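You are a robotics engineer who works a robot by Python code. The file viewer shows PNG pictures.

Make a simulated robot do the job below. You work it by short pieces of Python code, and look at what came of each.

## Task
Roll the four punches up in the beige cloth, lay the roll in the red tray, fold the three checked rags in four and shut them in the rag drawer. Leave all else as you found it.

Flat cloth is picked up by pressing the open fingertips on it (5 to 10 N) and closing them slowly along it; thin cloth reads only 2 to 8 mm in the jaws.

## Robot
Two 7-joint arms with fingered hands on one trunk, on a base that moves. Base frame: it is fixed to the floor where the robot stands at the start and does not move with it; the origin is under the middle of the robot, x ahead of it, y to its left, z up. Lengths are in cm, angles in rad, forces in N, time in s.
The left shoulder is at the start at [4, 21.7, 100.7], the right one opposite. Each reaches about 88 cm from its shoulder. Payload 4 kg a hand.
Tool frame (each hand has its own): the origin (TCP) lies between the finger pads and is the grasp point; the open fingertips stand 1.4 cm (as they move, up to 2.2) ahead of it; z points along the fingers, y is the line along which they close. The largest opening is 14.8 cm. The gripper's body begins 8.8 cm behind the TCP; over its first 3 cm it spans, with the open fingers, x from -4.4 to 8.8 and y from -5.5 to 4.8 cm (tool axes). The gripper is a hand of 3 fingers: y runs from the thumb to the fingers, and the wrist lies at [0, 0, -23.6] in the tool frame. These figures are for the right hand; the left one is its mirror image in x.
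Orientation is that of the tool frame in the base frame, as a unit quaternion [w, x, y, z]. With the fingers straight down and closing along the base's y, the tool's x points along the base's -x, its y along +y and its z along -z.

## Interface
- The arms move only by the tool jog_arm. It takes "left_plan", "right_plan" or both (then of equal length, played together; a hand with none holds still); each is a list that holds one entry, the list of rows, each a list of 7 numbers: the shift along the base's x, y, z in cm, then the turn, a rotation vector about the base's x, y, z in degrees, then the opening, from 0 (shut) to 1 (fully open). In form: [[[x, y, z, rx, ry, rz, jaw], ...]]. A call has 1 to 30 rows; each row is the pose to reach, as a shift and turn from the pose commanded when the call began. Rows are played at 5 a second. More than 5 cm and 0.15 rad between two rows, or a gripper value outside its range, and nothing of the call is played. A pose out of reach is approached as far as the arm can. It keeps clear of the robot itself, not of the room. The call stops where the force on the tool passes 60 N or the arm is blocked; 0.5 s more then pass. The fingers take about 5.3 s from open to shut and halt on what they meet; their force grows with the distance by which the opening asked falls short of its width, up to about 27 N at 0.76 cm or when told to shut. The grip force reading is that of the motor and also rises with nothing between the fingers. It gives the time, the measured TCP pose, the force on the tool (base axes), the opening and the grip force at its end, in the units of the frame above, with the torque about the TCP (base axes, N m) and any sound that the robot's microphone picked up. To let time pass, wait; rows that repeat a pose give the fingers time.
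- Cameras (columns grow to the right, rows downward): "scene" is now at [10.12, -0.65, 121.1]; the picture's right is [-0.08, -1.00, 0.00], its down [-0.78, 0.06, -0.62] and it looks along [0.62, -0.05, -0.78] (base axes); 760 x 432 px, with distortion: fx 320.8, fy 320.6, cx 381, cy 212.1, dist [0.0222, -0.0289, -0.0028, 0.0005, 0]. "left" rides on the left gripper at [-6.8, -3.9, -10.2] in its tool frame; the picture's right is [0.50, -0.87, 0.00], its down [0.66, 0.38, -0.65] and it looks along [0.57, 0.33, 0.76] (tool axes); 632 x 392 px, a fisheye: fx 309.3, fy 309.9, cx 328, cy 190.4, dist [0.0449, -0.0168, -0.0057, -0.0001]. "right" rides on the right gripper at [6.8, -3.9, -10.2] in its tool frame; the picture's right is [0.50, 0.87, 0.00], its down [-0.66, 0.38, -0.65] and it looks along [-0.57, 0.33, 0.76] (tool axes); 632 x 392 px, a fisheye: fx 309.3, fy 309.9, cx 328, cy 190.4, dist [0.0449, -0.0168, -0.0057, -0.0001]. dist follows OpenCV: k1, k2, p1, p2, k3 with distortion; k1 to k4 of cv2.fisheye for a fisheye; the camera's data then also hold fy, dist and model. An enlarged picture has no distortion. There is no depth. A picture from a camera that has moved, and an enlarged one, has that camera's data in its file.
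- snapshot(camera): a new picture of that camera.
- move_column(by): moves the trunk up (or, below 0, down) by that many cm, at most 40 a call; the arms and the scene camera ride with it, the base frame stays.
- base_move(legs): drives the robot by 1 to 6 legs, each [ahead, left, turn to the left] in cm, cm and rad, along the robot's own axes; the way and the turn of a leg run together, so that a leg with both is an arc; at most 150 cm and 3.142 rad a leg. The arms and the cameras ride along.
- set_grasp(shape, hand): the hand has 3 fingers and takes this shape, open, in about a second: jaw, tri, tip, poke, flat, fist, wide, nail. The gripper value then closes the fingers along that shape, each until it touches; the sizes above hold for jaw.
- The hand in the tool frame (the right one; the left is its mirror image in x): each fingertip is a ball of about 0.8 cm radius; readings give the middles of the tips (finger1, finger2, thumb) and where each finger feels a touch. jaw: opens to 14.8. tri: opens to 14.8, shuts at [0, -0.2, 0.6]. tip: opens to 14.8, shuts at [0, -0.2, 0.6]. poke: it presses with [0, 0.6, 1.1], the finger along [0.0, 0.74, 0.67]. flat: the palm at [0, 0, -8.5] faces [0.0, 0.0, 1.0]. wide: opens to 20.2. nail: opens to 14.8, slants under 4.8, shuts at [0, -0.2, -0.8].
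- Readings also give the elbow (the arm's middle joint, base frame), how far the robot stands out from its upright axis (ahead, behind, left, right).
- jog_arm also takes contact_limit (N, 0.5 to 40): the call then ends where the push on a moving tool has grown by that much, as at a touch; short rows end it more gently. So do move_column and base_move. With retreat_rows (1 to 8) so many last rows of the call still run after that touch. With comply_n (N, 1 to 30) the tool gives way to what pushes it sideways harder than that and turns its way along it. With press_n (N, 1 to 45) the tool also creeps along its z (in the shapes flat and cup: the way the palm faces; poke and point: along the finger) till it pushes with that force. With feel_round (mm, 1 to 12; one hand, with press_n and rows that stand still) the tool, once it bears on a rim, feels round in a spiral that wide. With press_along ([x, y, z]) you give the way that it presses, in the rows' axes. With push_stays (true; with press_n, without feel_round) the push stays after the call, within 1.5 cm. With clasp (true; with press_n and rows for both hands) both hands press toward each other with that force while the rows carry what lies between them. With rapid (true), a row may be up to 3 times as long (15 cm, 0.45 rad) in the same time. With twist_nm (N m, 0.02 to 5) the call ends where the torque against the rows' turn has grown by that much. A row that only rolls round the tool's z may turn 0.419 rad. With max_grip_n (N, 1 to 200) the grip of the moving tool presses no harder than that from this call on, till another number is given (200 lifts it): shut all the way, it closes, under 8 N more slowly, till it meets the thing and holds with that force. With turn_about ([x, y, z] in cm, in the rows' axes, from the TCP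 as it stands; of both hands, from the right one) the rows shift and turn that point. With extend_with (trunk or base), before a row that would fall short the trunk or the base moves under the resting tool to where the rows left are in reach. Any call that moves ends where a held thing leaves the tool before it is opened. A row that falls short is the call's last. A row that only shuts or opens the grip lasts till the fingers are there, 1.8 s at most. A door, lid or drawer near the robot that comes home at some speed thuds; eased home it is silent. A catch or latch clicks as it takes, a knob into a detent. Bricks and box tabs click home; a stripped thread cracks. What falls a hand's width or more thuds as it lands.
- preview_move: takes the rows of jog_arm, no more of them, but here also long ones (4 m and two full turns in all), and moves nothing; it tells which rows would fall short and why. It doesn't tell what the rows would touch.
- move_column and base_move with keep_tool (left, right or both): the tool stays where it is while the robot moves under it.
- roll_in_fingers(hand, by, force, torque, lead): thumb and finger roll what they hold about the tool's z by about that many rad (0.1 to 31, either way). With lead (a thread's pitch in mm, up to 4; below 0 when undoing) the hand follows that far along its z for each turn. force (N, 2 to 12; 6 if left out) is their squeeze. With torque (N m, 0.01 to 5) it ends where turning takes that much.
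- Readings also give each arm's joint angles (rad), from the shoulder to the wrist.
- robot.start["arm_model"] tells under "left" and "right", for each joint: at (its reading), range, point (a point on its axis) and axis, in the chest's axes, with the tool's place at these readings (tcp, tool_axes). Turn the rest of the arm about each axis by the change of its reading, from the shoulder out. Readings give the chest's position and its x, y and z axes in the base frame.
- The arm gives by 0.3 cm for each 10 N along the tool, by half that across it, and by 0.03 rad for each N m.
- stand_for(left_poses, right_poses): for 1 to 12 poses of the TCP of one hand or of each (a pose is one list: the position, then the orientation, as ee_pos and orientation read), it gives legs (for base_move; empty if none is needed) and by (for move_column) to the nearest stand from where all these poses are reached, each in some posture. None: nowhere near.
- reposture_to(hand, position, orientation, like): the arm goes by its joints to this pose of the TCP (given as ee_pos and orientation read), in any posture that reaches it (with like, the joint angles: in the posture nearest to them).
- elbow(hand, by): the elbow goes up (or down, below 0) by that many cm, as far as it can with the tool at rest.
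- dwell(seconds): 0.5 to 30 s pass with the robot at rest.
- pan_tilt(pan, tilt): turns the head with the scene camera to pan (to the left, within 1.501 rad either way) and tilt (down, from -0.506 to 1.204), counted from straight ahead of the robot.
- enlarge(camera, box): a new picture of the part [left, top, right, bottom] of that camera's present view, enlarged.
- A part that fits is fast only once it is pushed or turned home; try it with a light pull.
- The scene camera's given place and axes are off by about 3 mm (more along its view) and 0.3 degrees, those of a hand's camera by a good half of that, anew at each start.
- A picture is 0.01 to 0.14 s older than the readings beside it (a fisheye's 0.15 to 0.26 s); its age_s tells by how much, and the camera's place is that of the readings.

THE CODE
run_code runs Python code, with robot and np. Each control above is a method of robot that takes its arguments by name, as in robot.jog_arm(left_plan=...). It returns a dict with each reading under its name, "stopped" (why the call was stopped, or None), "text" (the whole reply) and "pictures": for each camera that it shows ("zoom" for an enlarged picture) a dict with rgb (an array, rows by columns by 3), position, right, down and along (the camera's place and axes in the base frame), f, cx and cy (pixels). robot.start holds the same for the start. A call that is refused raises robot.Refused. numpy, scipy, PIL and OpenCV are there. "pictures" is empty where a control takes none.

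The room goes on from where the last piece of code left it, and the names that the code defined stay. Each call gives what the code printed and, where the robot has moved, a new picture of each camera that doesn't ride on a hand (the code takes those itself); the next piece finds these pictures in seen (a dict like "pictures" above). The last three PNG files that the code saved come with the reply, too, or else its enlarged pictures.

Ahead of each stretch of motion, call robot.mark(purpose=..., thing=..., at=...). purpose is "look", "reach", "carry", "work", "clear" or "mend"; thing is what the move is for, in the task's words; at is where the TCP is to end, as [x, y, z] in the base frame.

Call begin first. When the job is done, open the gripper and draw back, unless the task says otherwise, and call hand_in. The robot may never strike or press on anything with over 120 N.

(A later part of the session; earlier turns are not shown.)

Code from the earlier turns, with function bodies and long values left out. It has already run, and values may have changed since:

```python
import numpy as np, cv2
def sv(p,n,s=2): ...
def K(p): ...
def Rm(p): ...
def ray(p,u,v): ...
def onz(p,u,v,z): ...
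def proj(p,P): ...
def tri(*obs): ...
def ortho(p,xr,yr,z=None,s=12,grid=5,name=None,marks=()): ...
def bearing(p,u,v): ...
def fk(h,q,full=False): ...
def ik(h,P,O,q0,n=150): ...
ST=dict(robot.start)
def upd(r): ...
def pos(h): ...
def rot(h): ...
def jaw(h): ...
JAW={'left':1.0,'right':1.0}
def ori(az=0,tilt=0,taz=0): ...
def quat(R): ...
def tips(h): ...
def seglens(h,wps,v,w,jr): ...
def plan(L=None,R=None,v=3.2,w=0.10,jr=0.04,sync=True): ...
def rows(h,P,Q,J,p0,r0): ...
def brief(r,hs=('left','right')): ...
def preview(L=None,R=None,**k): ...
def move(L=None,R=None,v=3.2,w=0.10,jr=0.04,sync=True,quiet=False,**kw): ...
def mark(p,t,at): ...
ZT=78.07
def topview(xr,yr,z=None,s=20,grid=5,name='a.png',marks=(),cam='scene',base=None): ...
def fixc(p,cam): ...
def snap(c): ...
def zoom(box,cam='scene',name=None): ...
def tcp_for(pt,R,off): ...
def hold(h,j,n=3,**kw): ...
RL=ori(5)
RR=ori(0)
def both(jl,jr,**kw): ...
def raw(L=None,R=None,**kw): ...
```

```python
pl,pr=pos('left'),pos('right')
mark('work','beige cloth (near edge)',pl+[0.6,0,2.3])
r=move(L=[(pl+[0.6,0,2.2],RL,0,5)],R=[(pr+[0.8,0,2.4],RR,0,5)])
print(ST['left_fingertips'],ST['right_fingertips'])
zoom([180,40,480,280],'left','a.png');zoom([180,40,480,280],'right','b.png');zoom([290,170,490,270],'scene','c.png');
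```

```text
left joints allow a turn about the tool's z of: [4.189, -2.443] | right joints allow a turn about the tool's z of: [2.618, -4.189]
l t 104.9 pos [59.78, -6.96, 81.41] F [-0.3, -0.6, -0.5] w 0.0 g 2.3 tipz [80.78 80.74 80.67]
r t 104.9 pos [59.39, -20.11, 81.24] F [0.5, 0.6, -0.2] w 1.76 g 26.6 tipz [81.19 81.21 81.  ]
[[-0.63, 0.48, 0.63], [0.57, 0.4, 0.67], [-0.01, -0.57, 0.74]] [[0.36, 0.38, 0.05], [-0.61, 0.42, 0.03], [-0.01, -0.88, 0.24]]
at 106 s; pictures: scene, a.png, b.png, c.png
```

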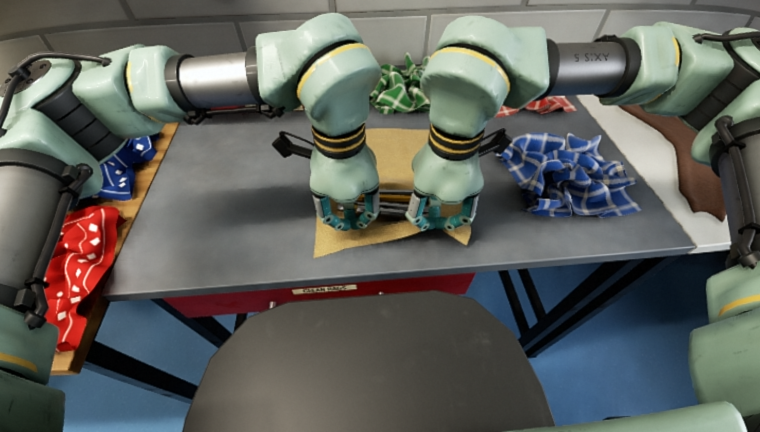

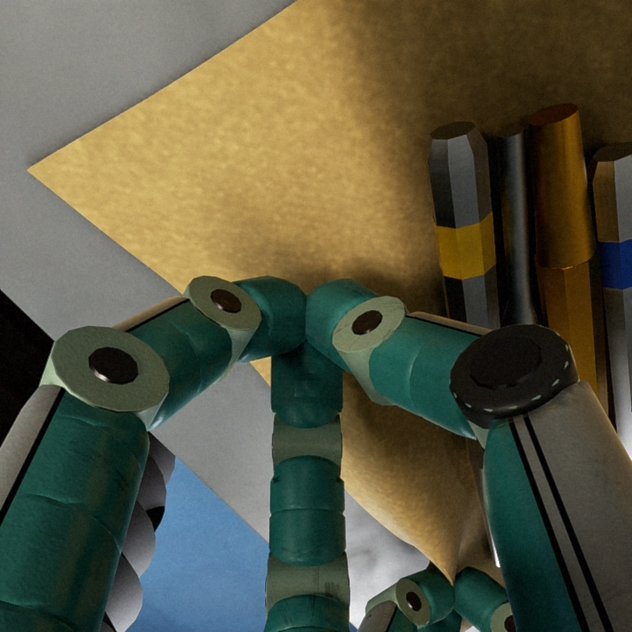

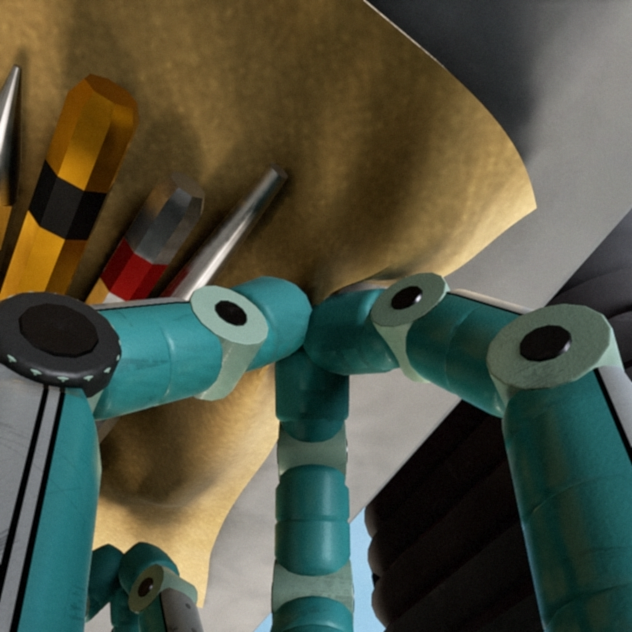

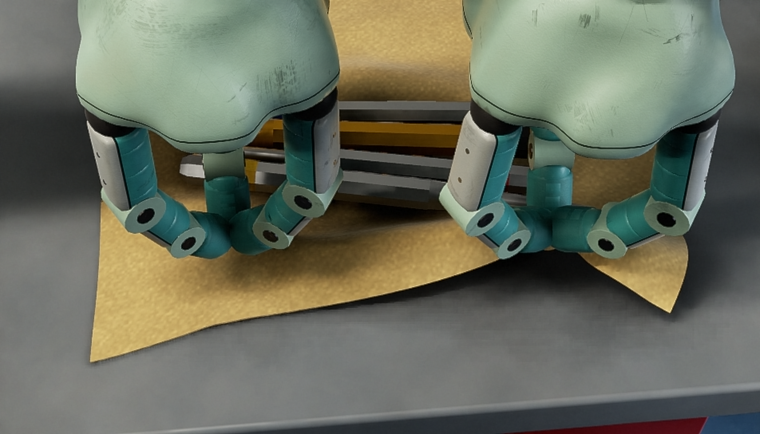

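```python
L1=snap('left');ortho(L1,(50,72),(-20,2),z=ZT+.15,s=36,grid=1,name='a.png');topview((50,72),(-30,2),z=ZT+.15,s=36,grid=1,name='b.png');
```

```text
at 109 s; pictures: a.png, b.png
```

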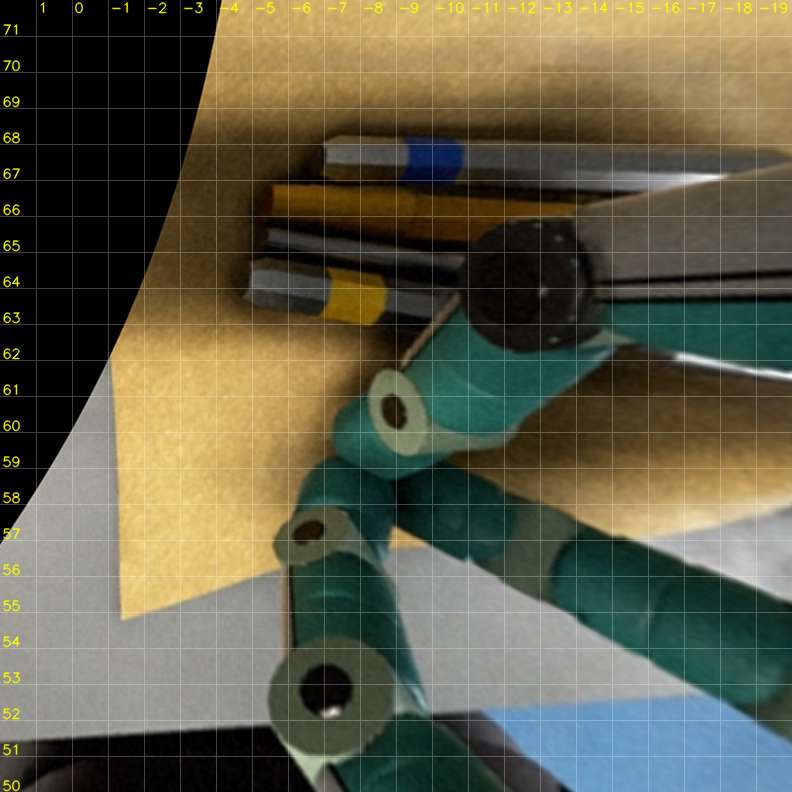

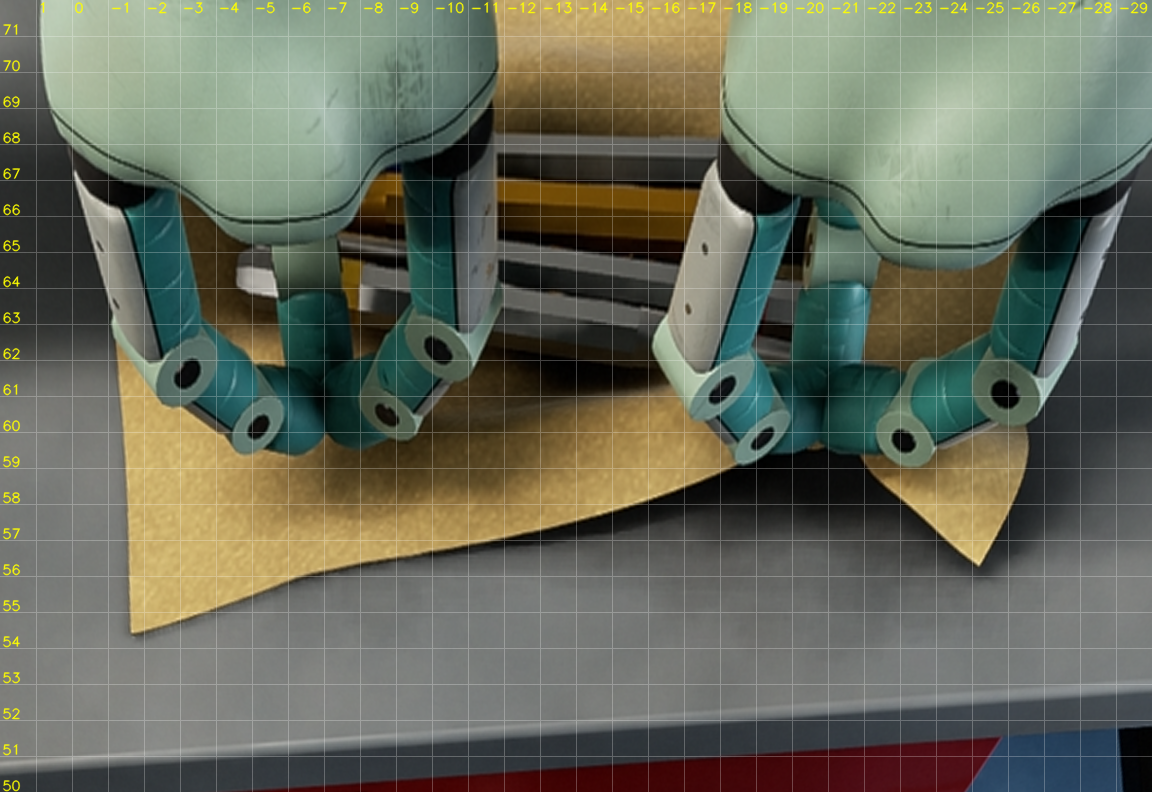

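```python
RL=ori(10)
mark('mend','beige cloth (near edge)',[58.4,-6.8,79.4])
r=move(L=[([58.4,-6.8,80.6],RL,.31,8),([58.4,-6.8,79.55],RL,.31,3)],R=[([59.2,-20.1,80.6],RR,0,8),([59.2,-20.1,80.4],RR,0,3)])
r=both([.31]*4+list(np.linspace(.31,0,11)[1:])+[0],None,press_n=10)
print(ST['left_fingertips'])
zoom([220,70,440,260],'left','a.png');zoom([290,190,490,270],'scene','c.png');
```

```text
left joints allow a turn about the tool's z of: [4.363, -2.269] | right joints allow a turn about the tool's z of: [2.618, -4.189]
l t 111.3 pos [58.41, -6.77, 79.58] F [-0.2, -0.3, 2.0] w 4.71 g 0.1 tipz [78.91 79.04 79.13]
r t 111.3 pos [59.17, -20.15, 80.42] F [0.4, 0.6, 0.4] w 1.76 g 26.9 tipz [80.37 80.39 80.18]
left joints allow a turn about the tool's z of: [4.363, -2.269]
l t 116.4 pos [58.5, -6.86, 79.19] F [1.2, -0.5, 11.0] w 1.67 g 26.7 tipz [79.13 79.06 79.01]
[[-0.51, 0.26, 0.06], [0.58, 0.22, 0.13], [-0.02, -0.91, 0.19]]
at 117 s; pictures: scene, a.png, c.png
```

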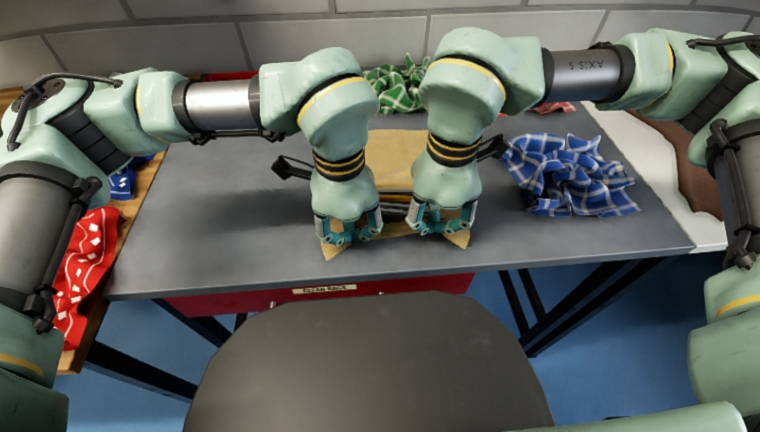

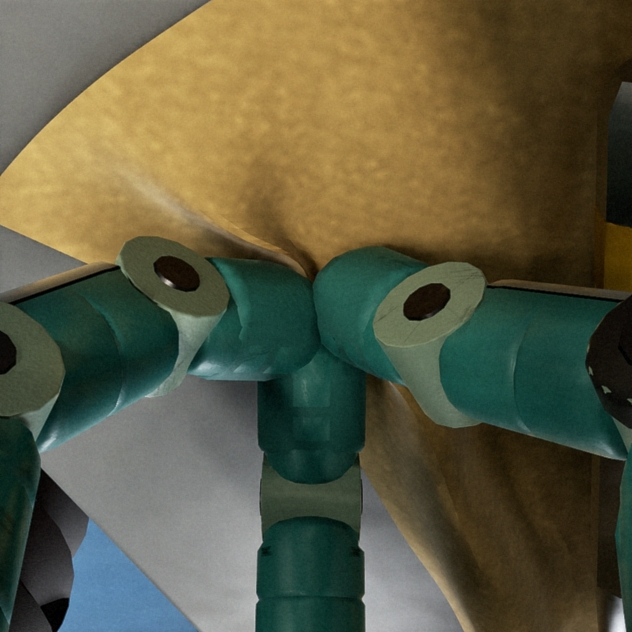

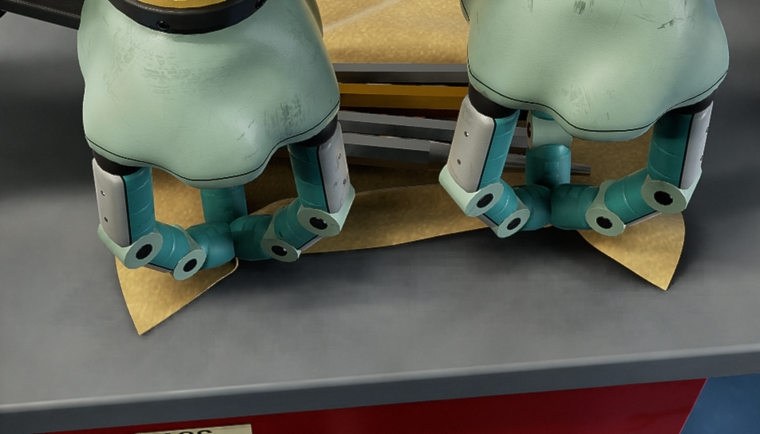

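```python
mark('work','beige cloth (roll up)',[64,-6.8,83.6])
r=move(L=[([58.9,-6.8,80.6],ori(8),0,3),([61,-6.8,82.8],ori(5,-5),0,4),([64,-6.8,83.7],ori(3,-12),0,4)],R=[([59.4,-20.1,81.0],ori(0),0,3),([61.2,-20.1,82.7],ori(0,-5),0,4),([64.2,-20.1,83.6],ori(0,-12),0,4)])
sv(snap('left'),'a.png',1.5);sv(snap('right'),'b.png',1.5);zoom([290,140,490,260],'scene','c.png');
```

```text
left joints allow a turn about the tool's z of: [3.665, -2.793] | right joints allow a turn about the tool's z of: [2.793, -3.665]
l t 119.8 pos [63.93, -6.72, 83.18] F [-0.7, 0.3, -0.2] w 1.54 g 26.8 tipz [83.18 83.09 82.8 ]
r t 119.8 pos [64.21, -20.08, 83.63] F [-0.7, 2.0, -1.1] w 1.74 g 26.9 tipz [83.65 83.65 83.22]
at 120 s; pictures: scene, a.png, b.png, c.png
```

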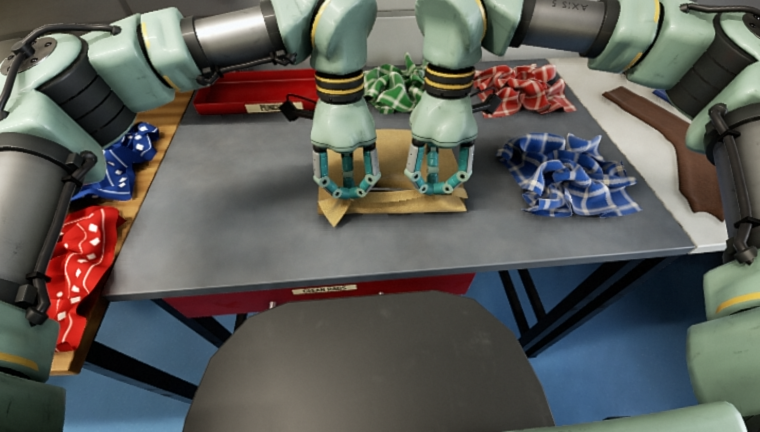

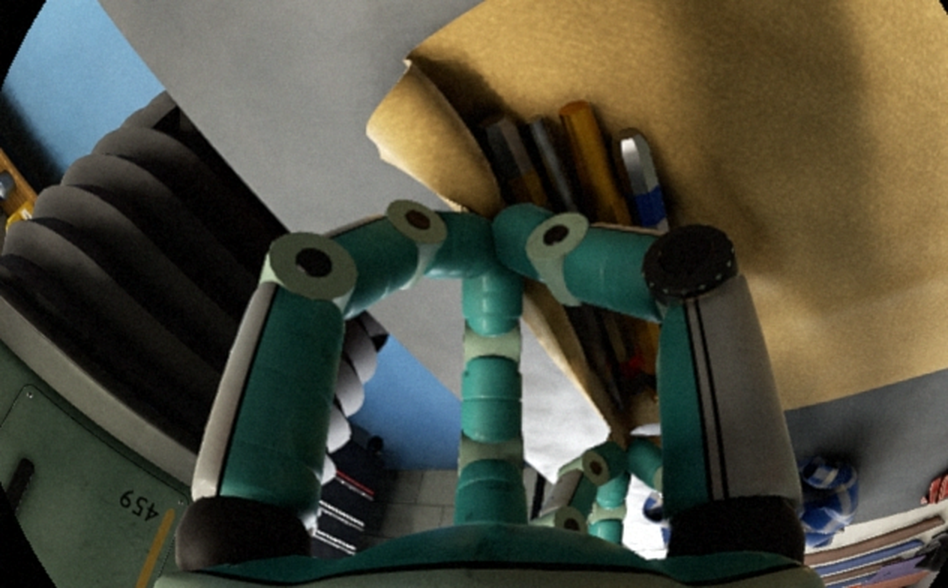

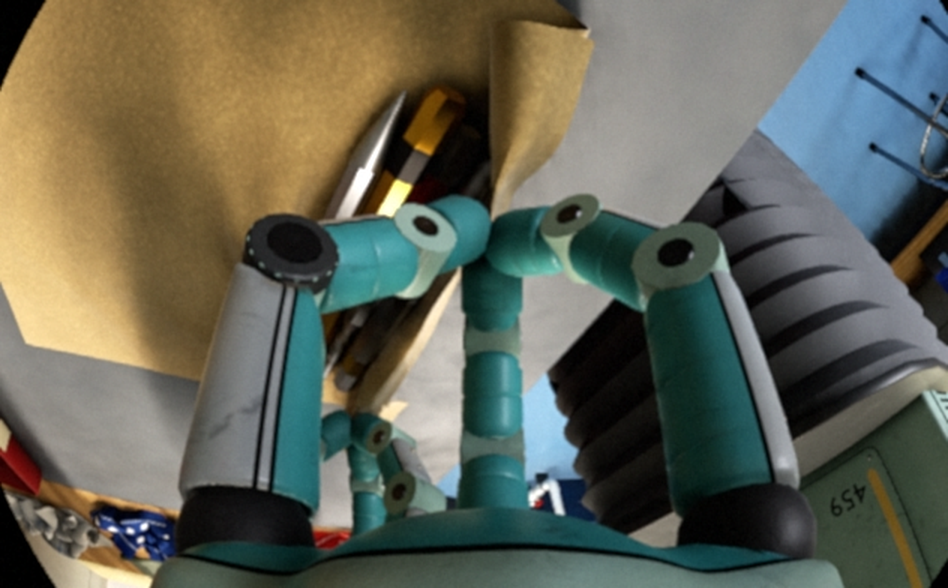

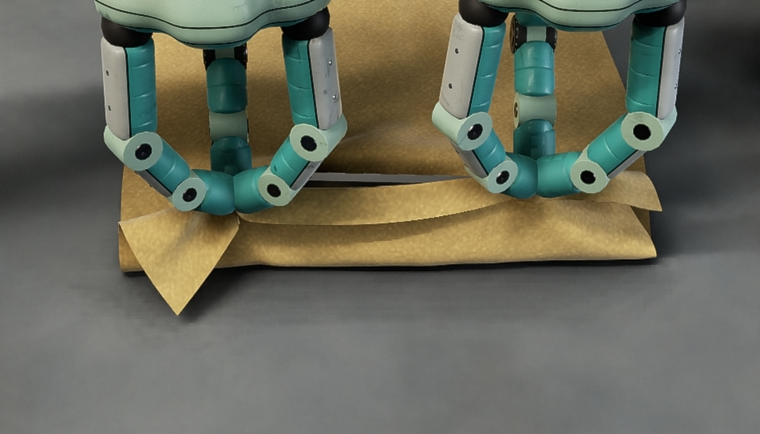

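```python
mark('work','beige cloth (roll up)',[69.5,-6.8,82.4])
r=move(L=[([67,-6.7,83.3],ori(2,-19),0,4),([69.5,-6.7,82.4],ori(2,-25),0,4)],R=[([67.2,-20.1,83.3],ori(1,-19),0,4),([69.7,-20.1,82.4],ori(1,-25),0,4)])
sv(snap('left'),'a.png',1.5);sv(snap('right'),'b.png',1.5);zoom([290,130,490,250],'scene','c.png');
```

```text
left joints allow a turn about the tool's z of: [3.142, -3.142] | right joints allow a turn about the tool's z of: [3.142, -3.142]
l t 122.6 pos [69.52, -6.71, 82.48] F [-0.8, -0.1, 1.3] w 1.54 g 27.2 tipz [82.55 82.49 81.93]
r t 122.6 pos [69.72, -20.08, 82.41] F [0.4, 3.1, -0.7] w 1.74 g 27.4 tipz [82.52 82.49 81.82]
at 124 s; pictures: scene, a.png, b.png, c.png
```

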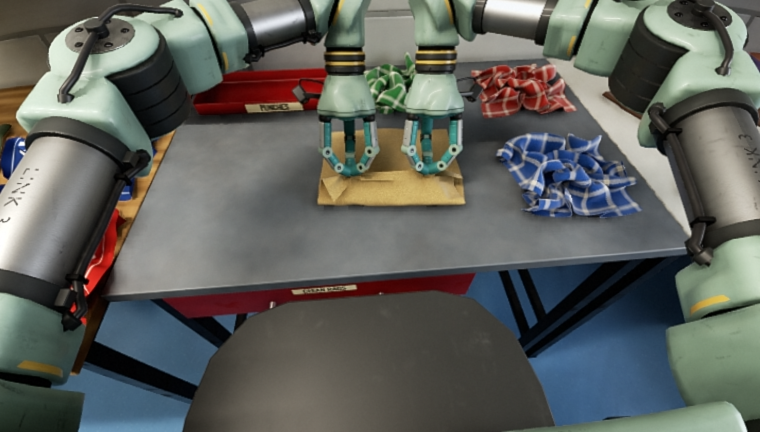

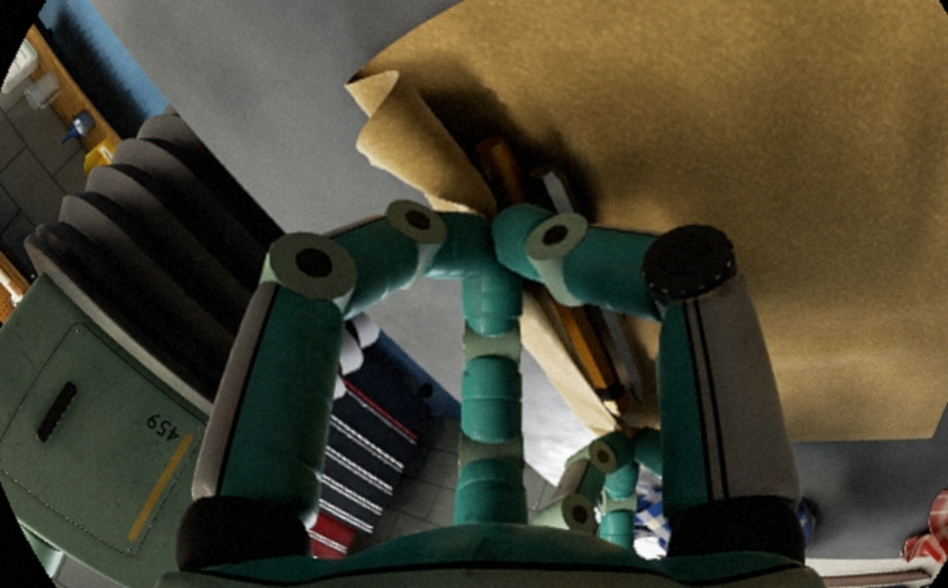

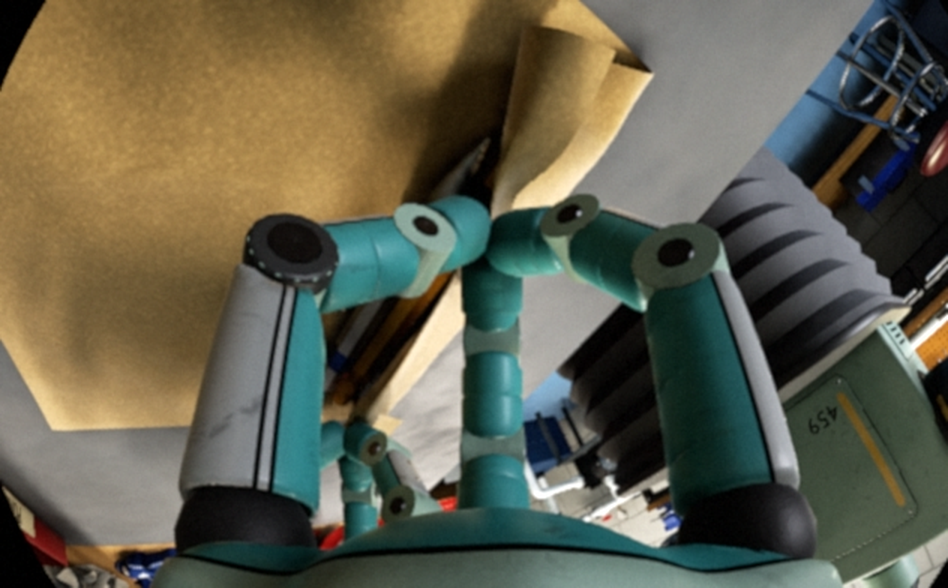

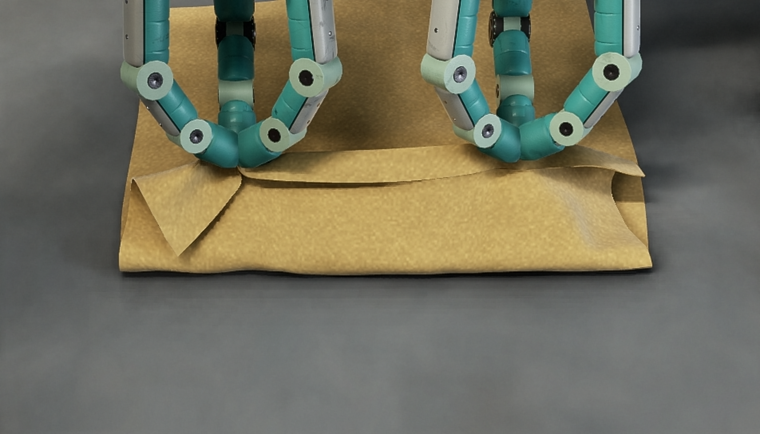

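```python
L1=snap('left');R1=snap('right')
ortho(L1,(58,90),(-30,2),z=ZT+.7,s=26,grid=1,name='a.png');ortho(R1,(58,90),(-30,2),z=ZT+.7,s=26,grid=1,name='b.png');topview((58,90),(-30,2),z=ZT+.5,s=26,grid=1,name='c.png');
```

```text
at 127 s; pictures: a.png, b.png, c.png
```

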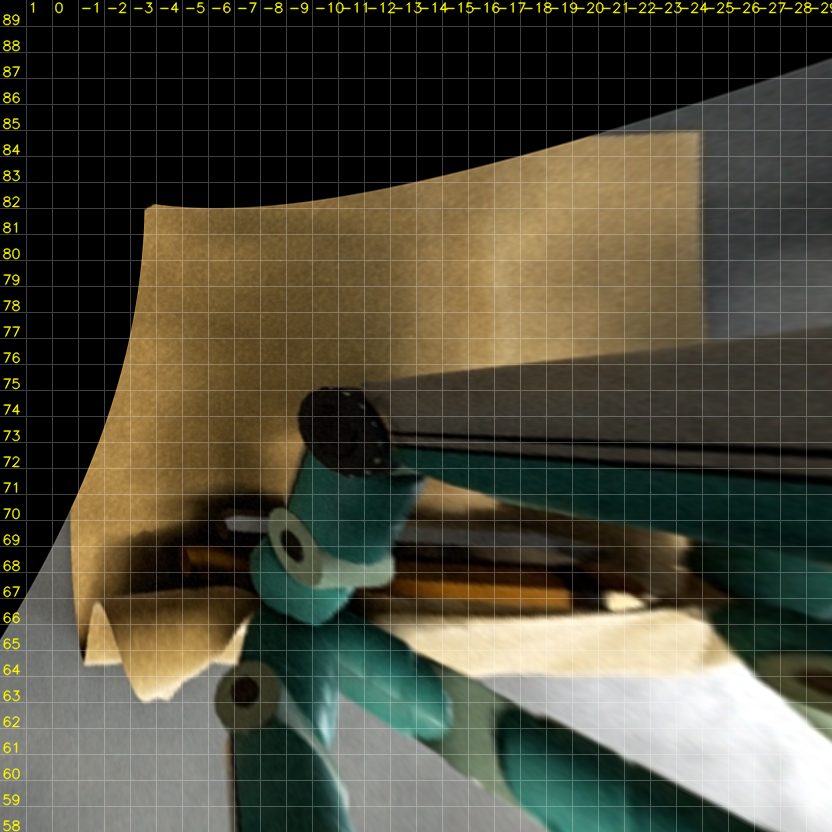

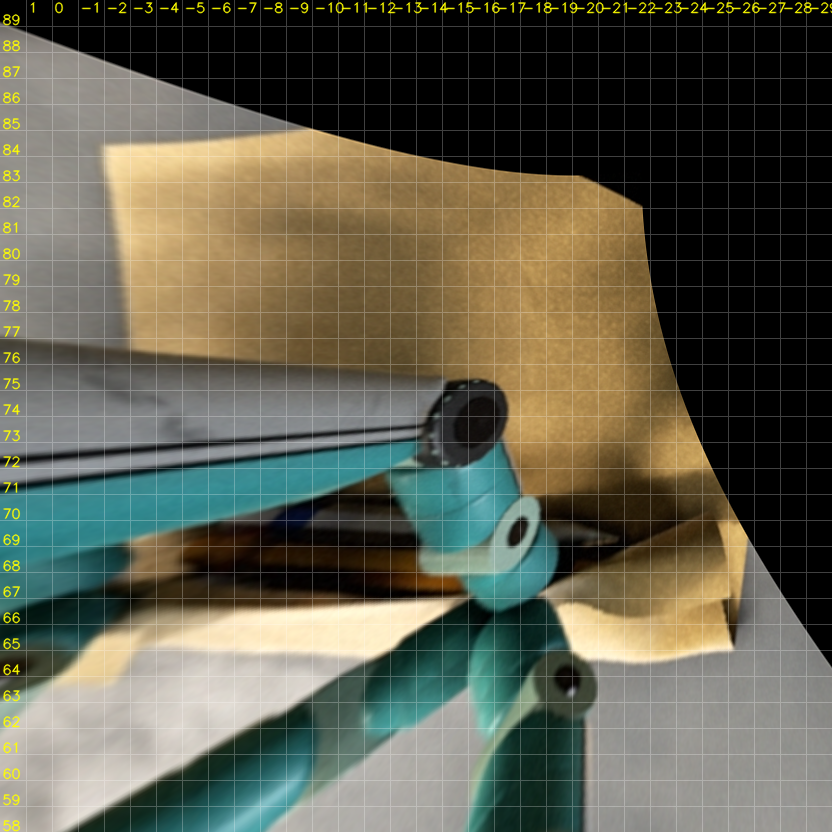

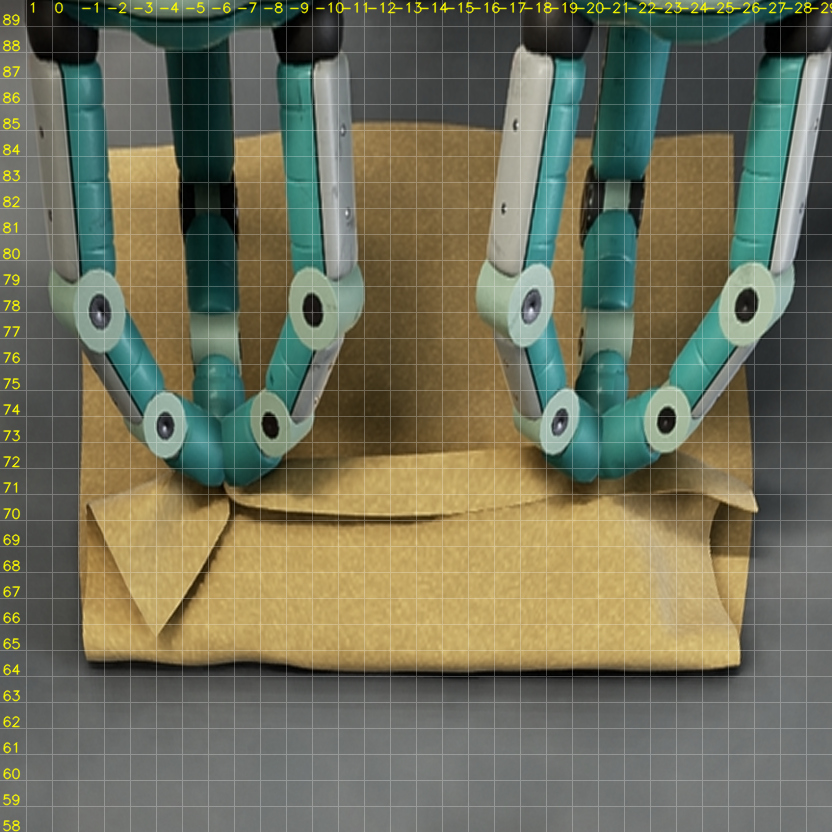

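```python
A=ori(1,-25);
mark('work','beige cloth (roll up)',[71.3,-6.7,80.7])
r=move(L=[([71.3,-6.7,80.7],A,0,5)],R=[([71.3,-20.1,80.7],A,0,5)])
JAW['left']=JAW['right']=0.08
mark('clear','beige cloth',[73,-6.7,84])
r=move(L=[([71.6,-6.7,80.75],A,.19,3),([74,-6.7,80.9],A,.22,4),([73.5,-6.7,84],ori(1,-10),.35,4)],R=[([71.6,-20.1,80.75],A,.19,3),([74,-20.1,80.9],A,.22,4),([73.5,-20.1,84],ori(1,-10),.35,4)])
sv(snap('left'),'a.png',1.5);sv(snap('right'),'b.png',1.5);zoom([290,130,490,250],'scene','c.png');
```

```text
left joints allow a turn about the tool's z of: [2.967, -3.316] | right joints allow a turn about the tool's z of: [3.316, -2.967]
l t 128.3 pos [71.36, -6.72, 80.69] F [-1.0, -0.5, 2.0] w 1.54 g 27.2 tipz [80.76 80.69 80.13]
r t 128.3 pos [71.34, -20.11, 80.66] F [0.4, 2.8, -1.1] w 1.74 g 26.6 tipz [80.77 80.74 80.07]
left joints allow a turn about the tool's z of: [3.316, -3.142] | right joints allow a turn about the tool's z of: [3.142, -3.316]
l t 131.1 pos [73.44, -6.71, 83.97] F [0.1, 0.4, -0.4] w 5.19 g 0.0 tipz [83.74 83.59 82.79]
r t 131.1 pos [73.55, -20.05, 84.02] F [0.4, 1.1, -0.9] w 4.95 g 0.1 tipz [83.71 83.7  82.82]
at 131 s; pictures: scene, a.png, b.png, c.png
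```

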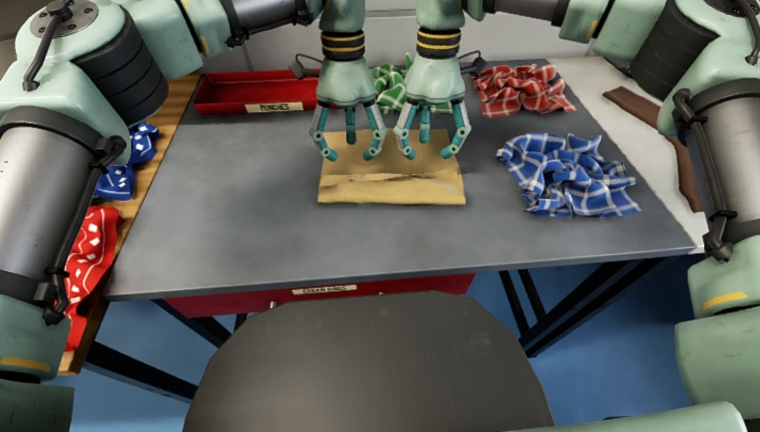

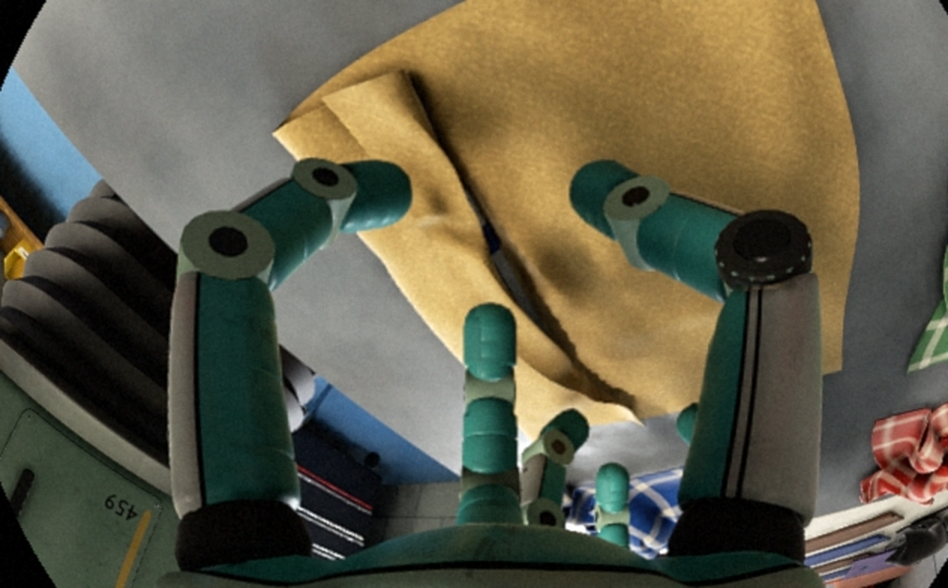

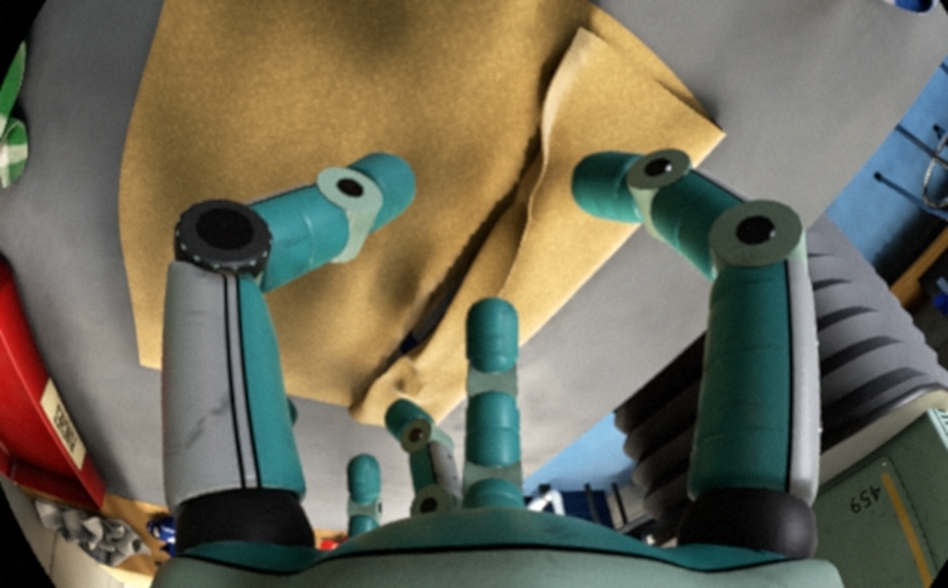

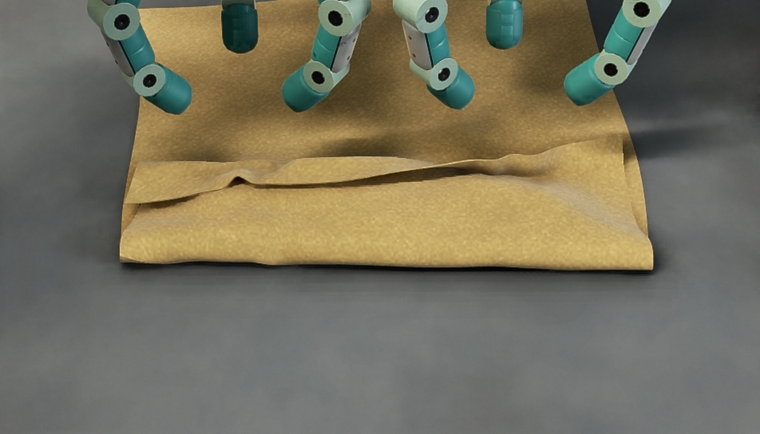

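```python
L1=snap('left');R1=snap('right')
ortho(L1,(58,90),(-30,2),z=ZT+1.2,s=26,grid=1,name='a.png');ortho(R1,(58,90),(-30,2),z=ZT+1.2,s=26,grid=1,name='b.png');topview((58,90),(-30,2),z=ZT+1.2,s=26,grid=1,name='c.png');
for t,x in((35,67),(50,67),(-45,72),(-60,72),(-45,78)):
    print(t,x);preview(L=[([x,-7.5,82],ori(0,t),.4)],R=[([x,-20.1,82],ori(0,t),.4)])
```

```text
35 67
8 rows: every row is in reach
left fingertips at the last pose, as now bent (base frame): [[65.9, -4.6, 80.5], [65.9, -10.4, 80.5], [70.1, -7.5, 83.4]]
right fingertips at the last pose, as now bent (base frame): [[65.9, -23.0, 80.5], [65.9, -17.2, 80.5], [70.0, -20.2, 83.4]]
50 67
11 rows: every row is in reach
left fingertips at the last pose, as now bent (base frame): [[66.4, -4.6, 80.3], [66.3, -10.4, 80.3], [69.6, -7.5, 84.2]]
right fingertips at the last pose, as now bent (base frame): [[66.3, -23.0, 80.3], [66.3, -17.2, 80.3], [69.5, -20.2, 84.1]]
-45 72
7 rows: left hand would fall short: row 5, 6, 7 (row 5: the arm is stretched; short by 0.2 cm and 0.07 rad; no clear posture reaches the last pose from here; it does with the base 10.0 cm ahead and 0.0 to the left; it does with the tool turned by [0.0, -0.524, 0.0] rad about the base axes; with extend_with the robot looks for a place from which the rows are in reach)
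left fingertips at the last pose, as now bent (base frame): [[70.4, -4.6, 82.8], [70.4, -10.4, 82.8], [73.9, -7.5, 79.1]]
right fingertips at the last pose, as now bent (base frame): [[70.3, -23.0, 82.7], [70.3, -17.2, 82.7], [73.8, -20.2, 79.2]]
-60 72
9 rows: left hand would fall short: row 5, 6, 7, 8, 9 (row 5: the arm is stretched; short by 0.3 cm and 0.122 rad; no clear posture reaches the last pose from here; it does with the base 20.0 cm ahead and 0.0 to the left; with extend_with the robot looks for a place from which the rows are in reach)
right hand would fall short: row 7, 8, 9 (row 7: joint 3, 6 at its end (1 is at the shoulder); short by 0.2 cm and 0.105 rad; no clear posture reaches the last pose from here; it does with the base 10.0 cm ahead and 0.0 to the left; it does with the tool turned by [0.0, -0.524, 0.0] rad about the base axes; with extend_with the robot looks for a place from which the rows are in reach)
left fingertips at the last pose, as now bent (base frame): [[70.6, -4.6, 83.1], [70.6, -10.4, 83.2], [73.1, -7.5, 78.7]]
right fingertips at the last pose, as now bent (base frame): [[70.5, -23.0, 83.1], [70.6, -17.2, 83.1], [73.1, -20.2, 78.8]]
-45 78
7 rows: left hand would fall short: row 4, 5, 6, 7 (row 4: the arm is stretched; short by 0.9 cm and 0.105 rad; no clear posture reaches the last pose from here; it does with the base 20.0 cm ahead and 0.0 to the left; with extend_with the robot looks for a place from which the rows are in reach)
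right hand would fall short: row 5, 6, 7 (row 5: joint 3, 6 at its end (1 is at the shoulder); short by 0.4 cm and 0.052 rad; no clear posture reaches the last pose from here; it does with the base 20.0 cm ahead and 0.0 to the left; it does with the tool turned by [0.0, -0.524, 0.0] rad about the base axes; with extend_with the robot looks for a place from which the rows are in reach)
left fingertips at the last pose, as now bent (base frame): [[76.4, -4.6, 82.8], [76.4, -10.4, 82.8], [79.9, -7.5, 79.1]]
right fingertips at the last pose, as now bent (base frame): [[76.3, -23.0, 82.7], [76.3, -17.2, 82.7], [79.8, -20.2, 79.2]]
at 131 s; pictures: scene, a.png, b.png, c.png
```

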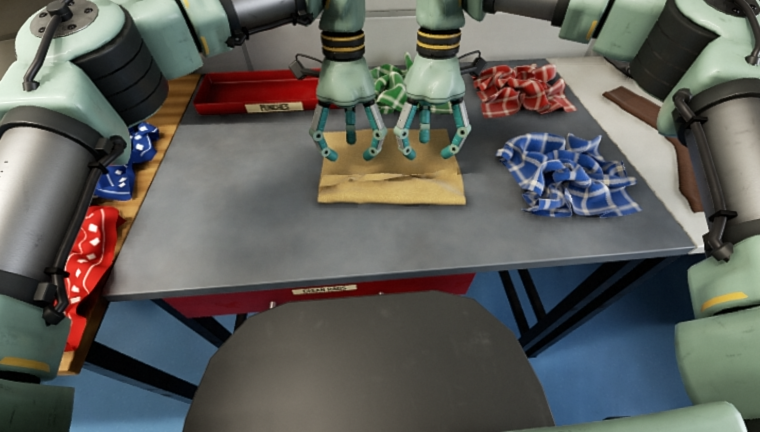

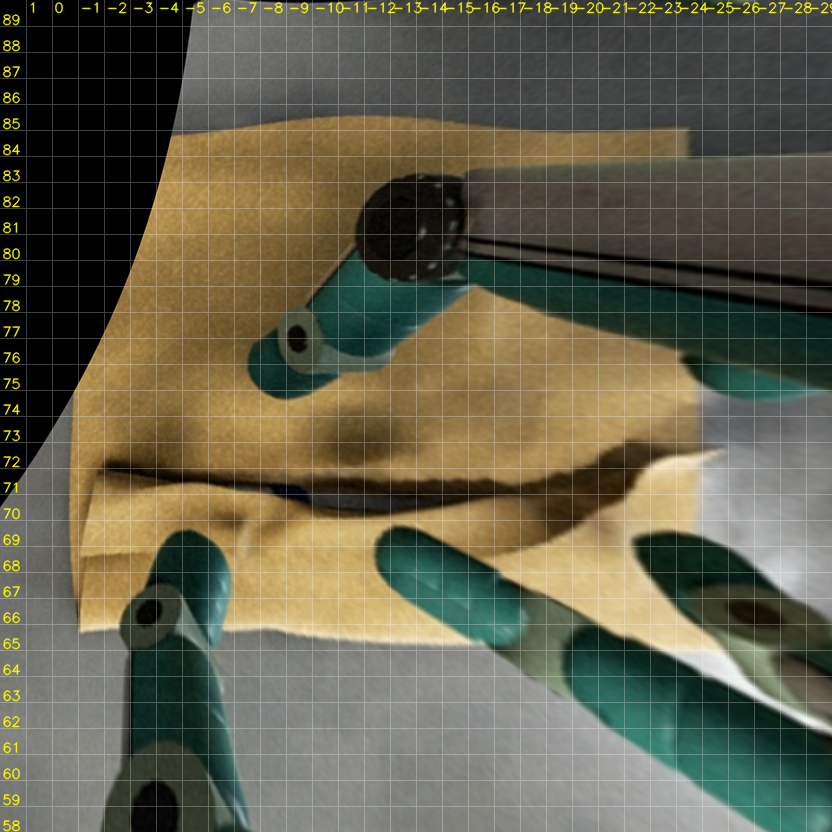

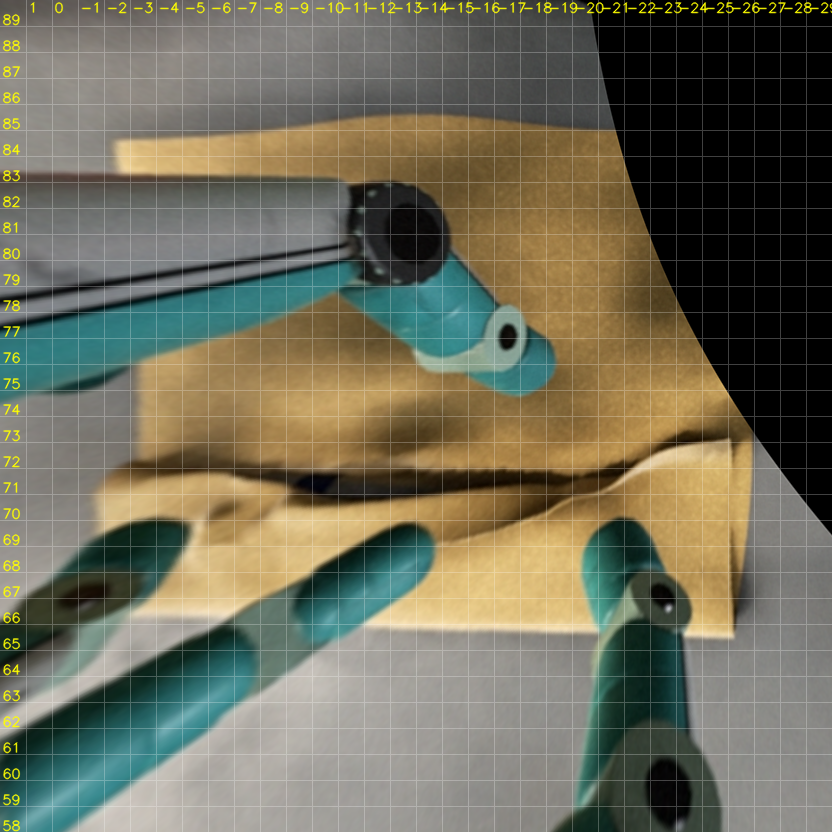

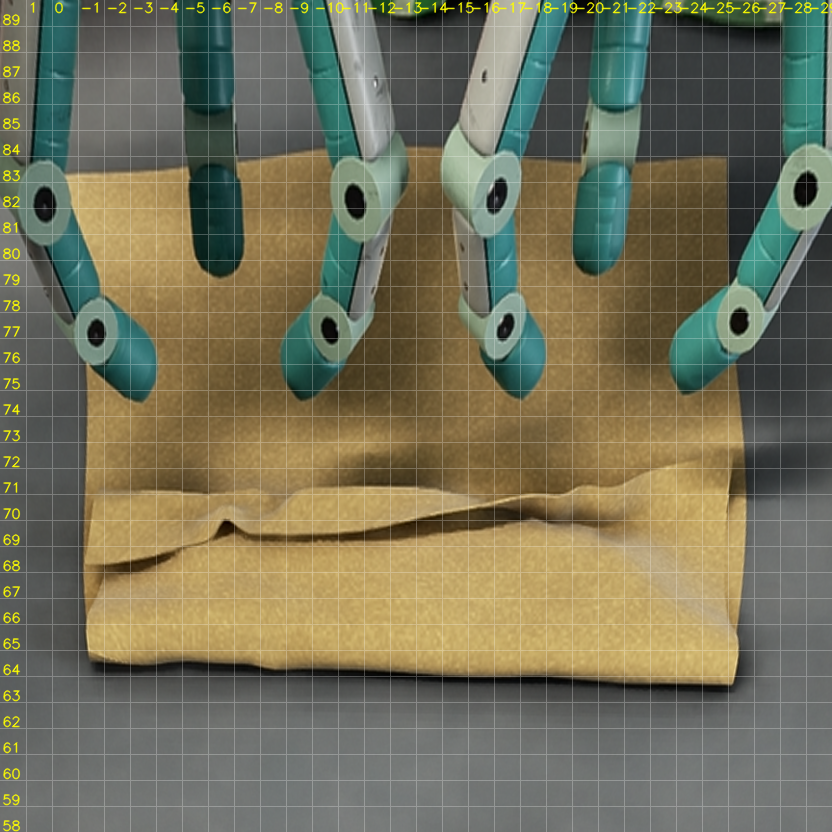

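```python
A=ori(0)
mark('reach','beige cloth (far edge)',[82.6,-7,79.6])
wl=[([82.6,-6.8,81.3],A,.27)];wr=[([82.6,-20.4,81.3],A,.27)]
preview(L=wl,R=wr)
r=move(L=wl,R=wr,v=2)
L1=snap('left');R1=snap('right')
ortho(L1,(76,90),(-30,2),z=ZT+.1,s=30,grid=1,name='a.png',marks=tips('left'));ortho(R1,(76,90),(-30,2),z=ZT+.1,s=30,grid=1,name='b.png',marks=tips('right'));
```

```text
3 rows: every row is in reach
left fingertips at the last pose, as now bent (base frame): [[80.9, -3.9, 80.7], [80.9, -9.7, 80.7], [86.0, -6.8, 80.7]]
right fingertips at the last pose, as now bent (base frame): [[80.8, -23.3, 80.7], [80.8, -17.5, 80.7], [85.8, -20.5, 80.7]]
left joints allow a turn about the tool's z of: [2.967, -3.142] | right joints allow a turn about the tool's z of: [3.142, -3.142]
l t 132.8 pos [82.67, -6.8, 81.25] F [0.0, 0.0, -0.2] w 4.05 g 0.1 tipz [80.67 80.57 80.73]
r t 132.8 pos [82.55, -20.47, 81.25] F [0.1, 0.6, -0.2] w 3.98 g 0.2 tipz [80.67 80.62 80.64]
at 133 s; pictures: scene, a.png, b.png
```

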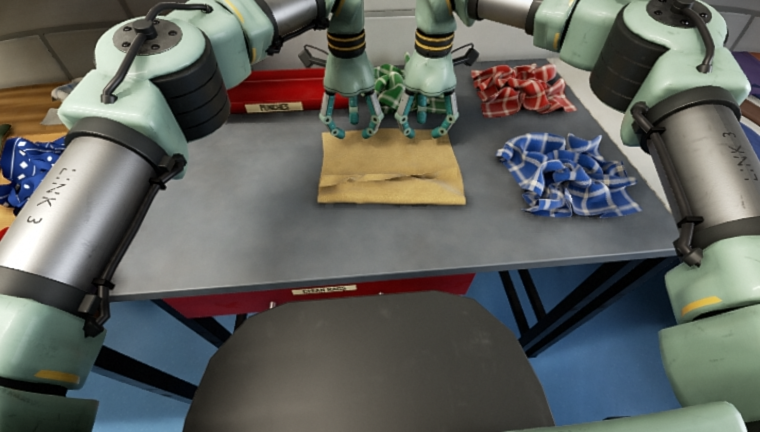

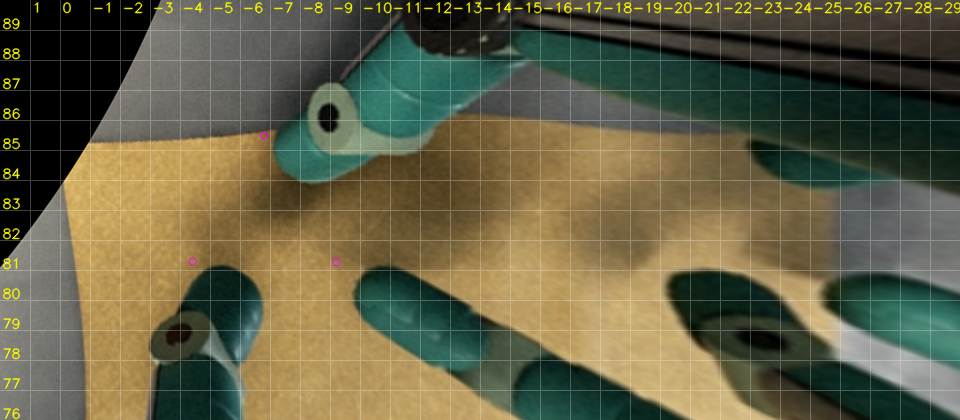

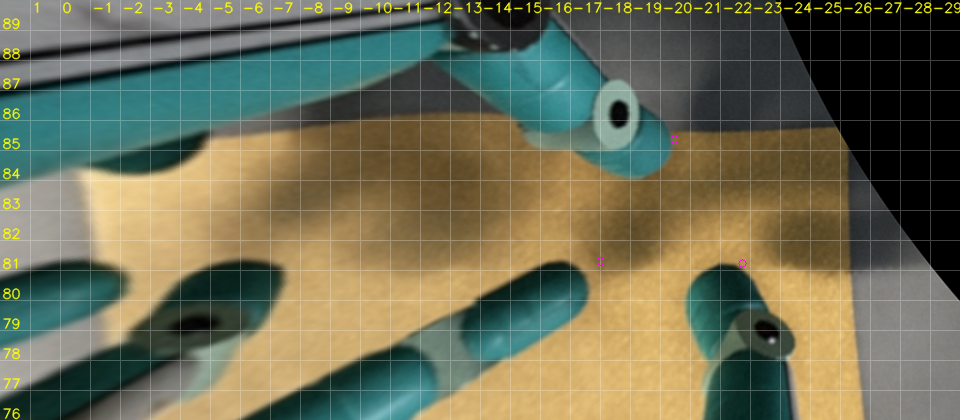

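```python
def pinch(hs,F=10,n=9,pre=4):
    seq=lambda h:[JAW[h]]*pre+list(np.linspace(JAW[h],0,n+1)[1:])+[0]
    r=both(seq('left') if 'left' in hs else None,seq('right') if 'right' in hs else None,press_n=F)
    for h in hs: print(h,ST[h+'_fingertips'])
    return r
r=move(L=[([82.4,-6.8,79.55],A,.27,4)],R=[([82.4,-20.4,79.55],A,.27,4)])
r=pinch(['left','right'])
zoom([200,50,460,270],'left','a.png');zoom([200,50,460,270],'right','b.png');zoom([290,100,490,220],'scene','c.png');
```

```text
left joints allow a turn about the tool's z of: [3.142, -3.142] | right joints allow a turn about the tool's z of: [3.142, -3.316]
l t 134.7 pos [82.33, -6.77, 79.6] F [-0.2, -0.2, 0.5] w 4.07 g 0.0 tipz [79.01 78.9  79.1 ]
r t 134.7 pos [82.37, -20.38, 79.59] F [-0.1, 0.2, 0.6] w 4.03 g 0.0 tipz [78.98 78.98 78.98]
STOPPED: stopped in row 6 (right hand): the held thing left the tool; the commanded pose is now the measured one
right_touch: [-, -, [0.12, -2.24, 1.33]] | left joints allow a turn about the tool's z of: [3.142, -2.967] | right joints allow a turn about the tool's z of: [3.142, -3.316] | stopped in row 6 (right hand): the held thing left the tool; the commanded pose is now the measured one
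l t 136.6 pos [82.23, -6.75, 79.22] F [0.6, -0.2, 2.7] w 1.96 g 8.0 tipz [79.13 79.05 78.98]
r t 136.6 pos [82.34, -20.3, 79.43] F [-1.8, 1.1, 9.4] w 2.66 g 0.1 tipz [78.84 78.94 78.95]
left [[-0.76, 0.39, 0.09], [0.81, 0.41, 0.17], [-0.01, -1.18, 0.25]]
right [[1.71, 1.09, 0.58], [-1.77, 0.93, 0.49], [0.08, -2.26, 0.49]]
at 137 s; pictures: scene, a.png, b.png, c.png
```

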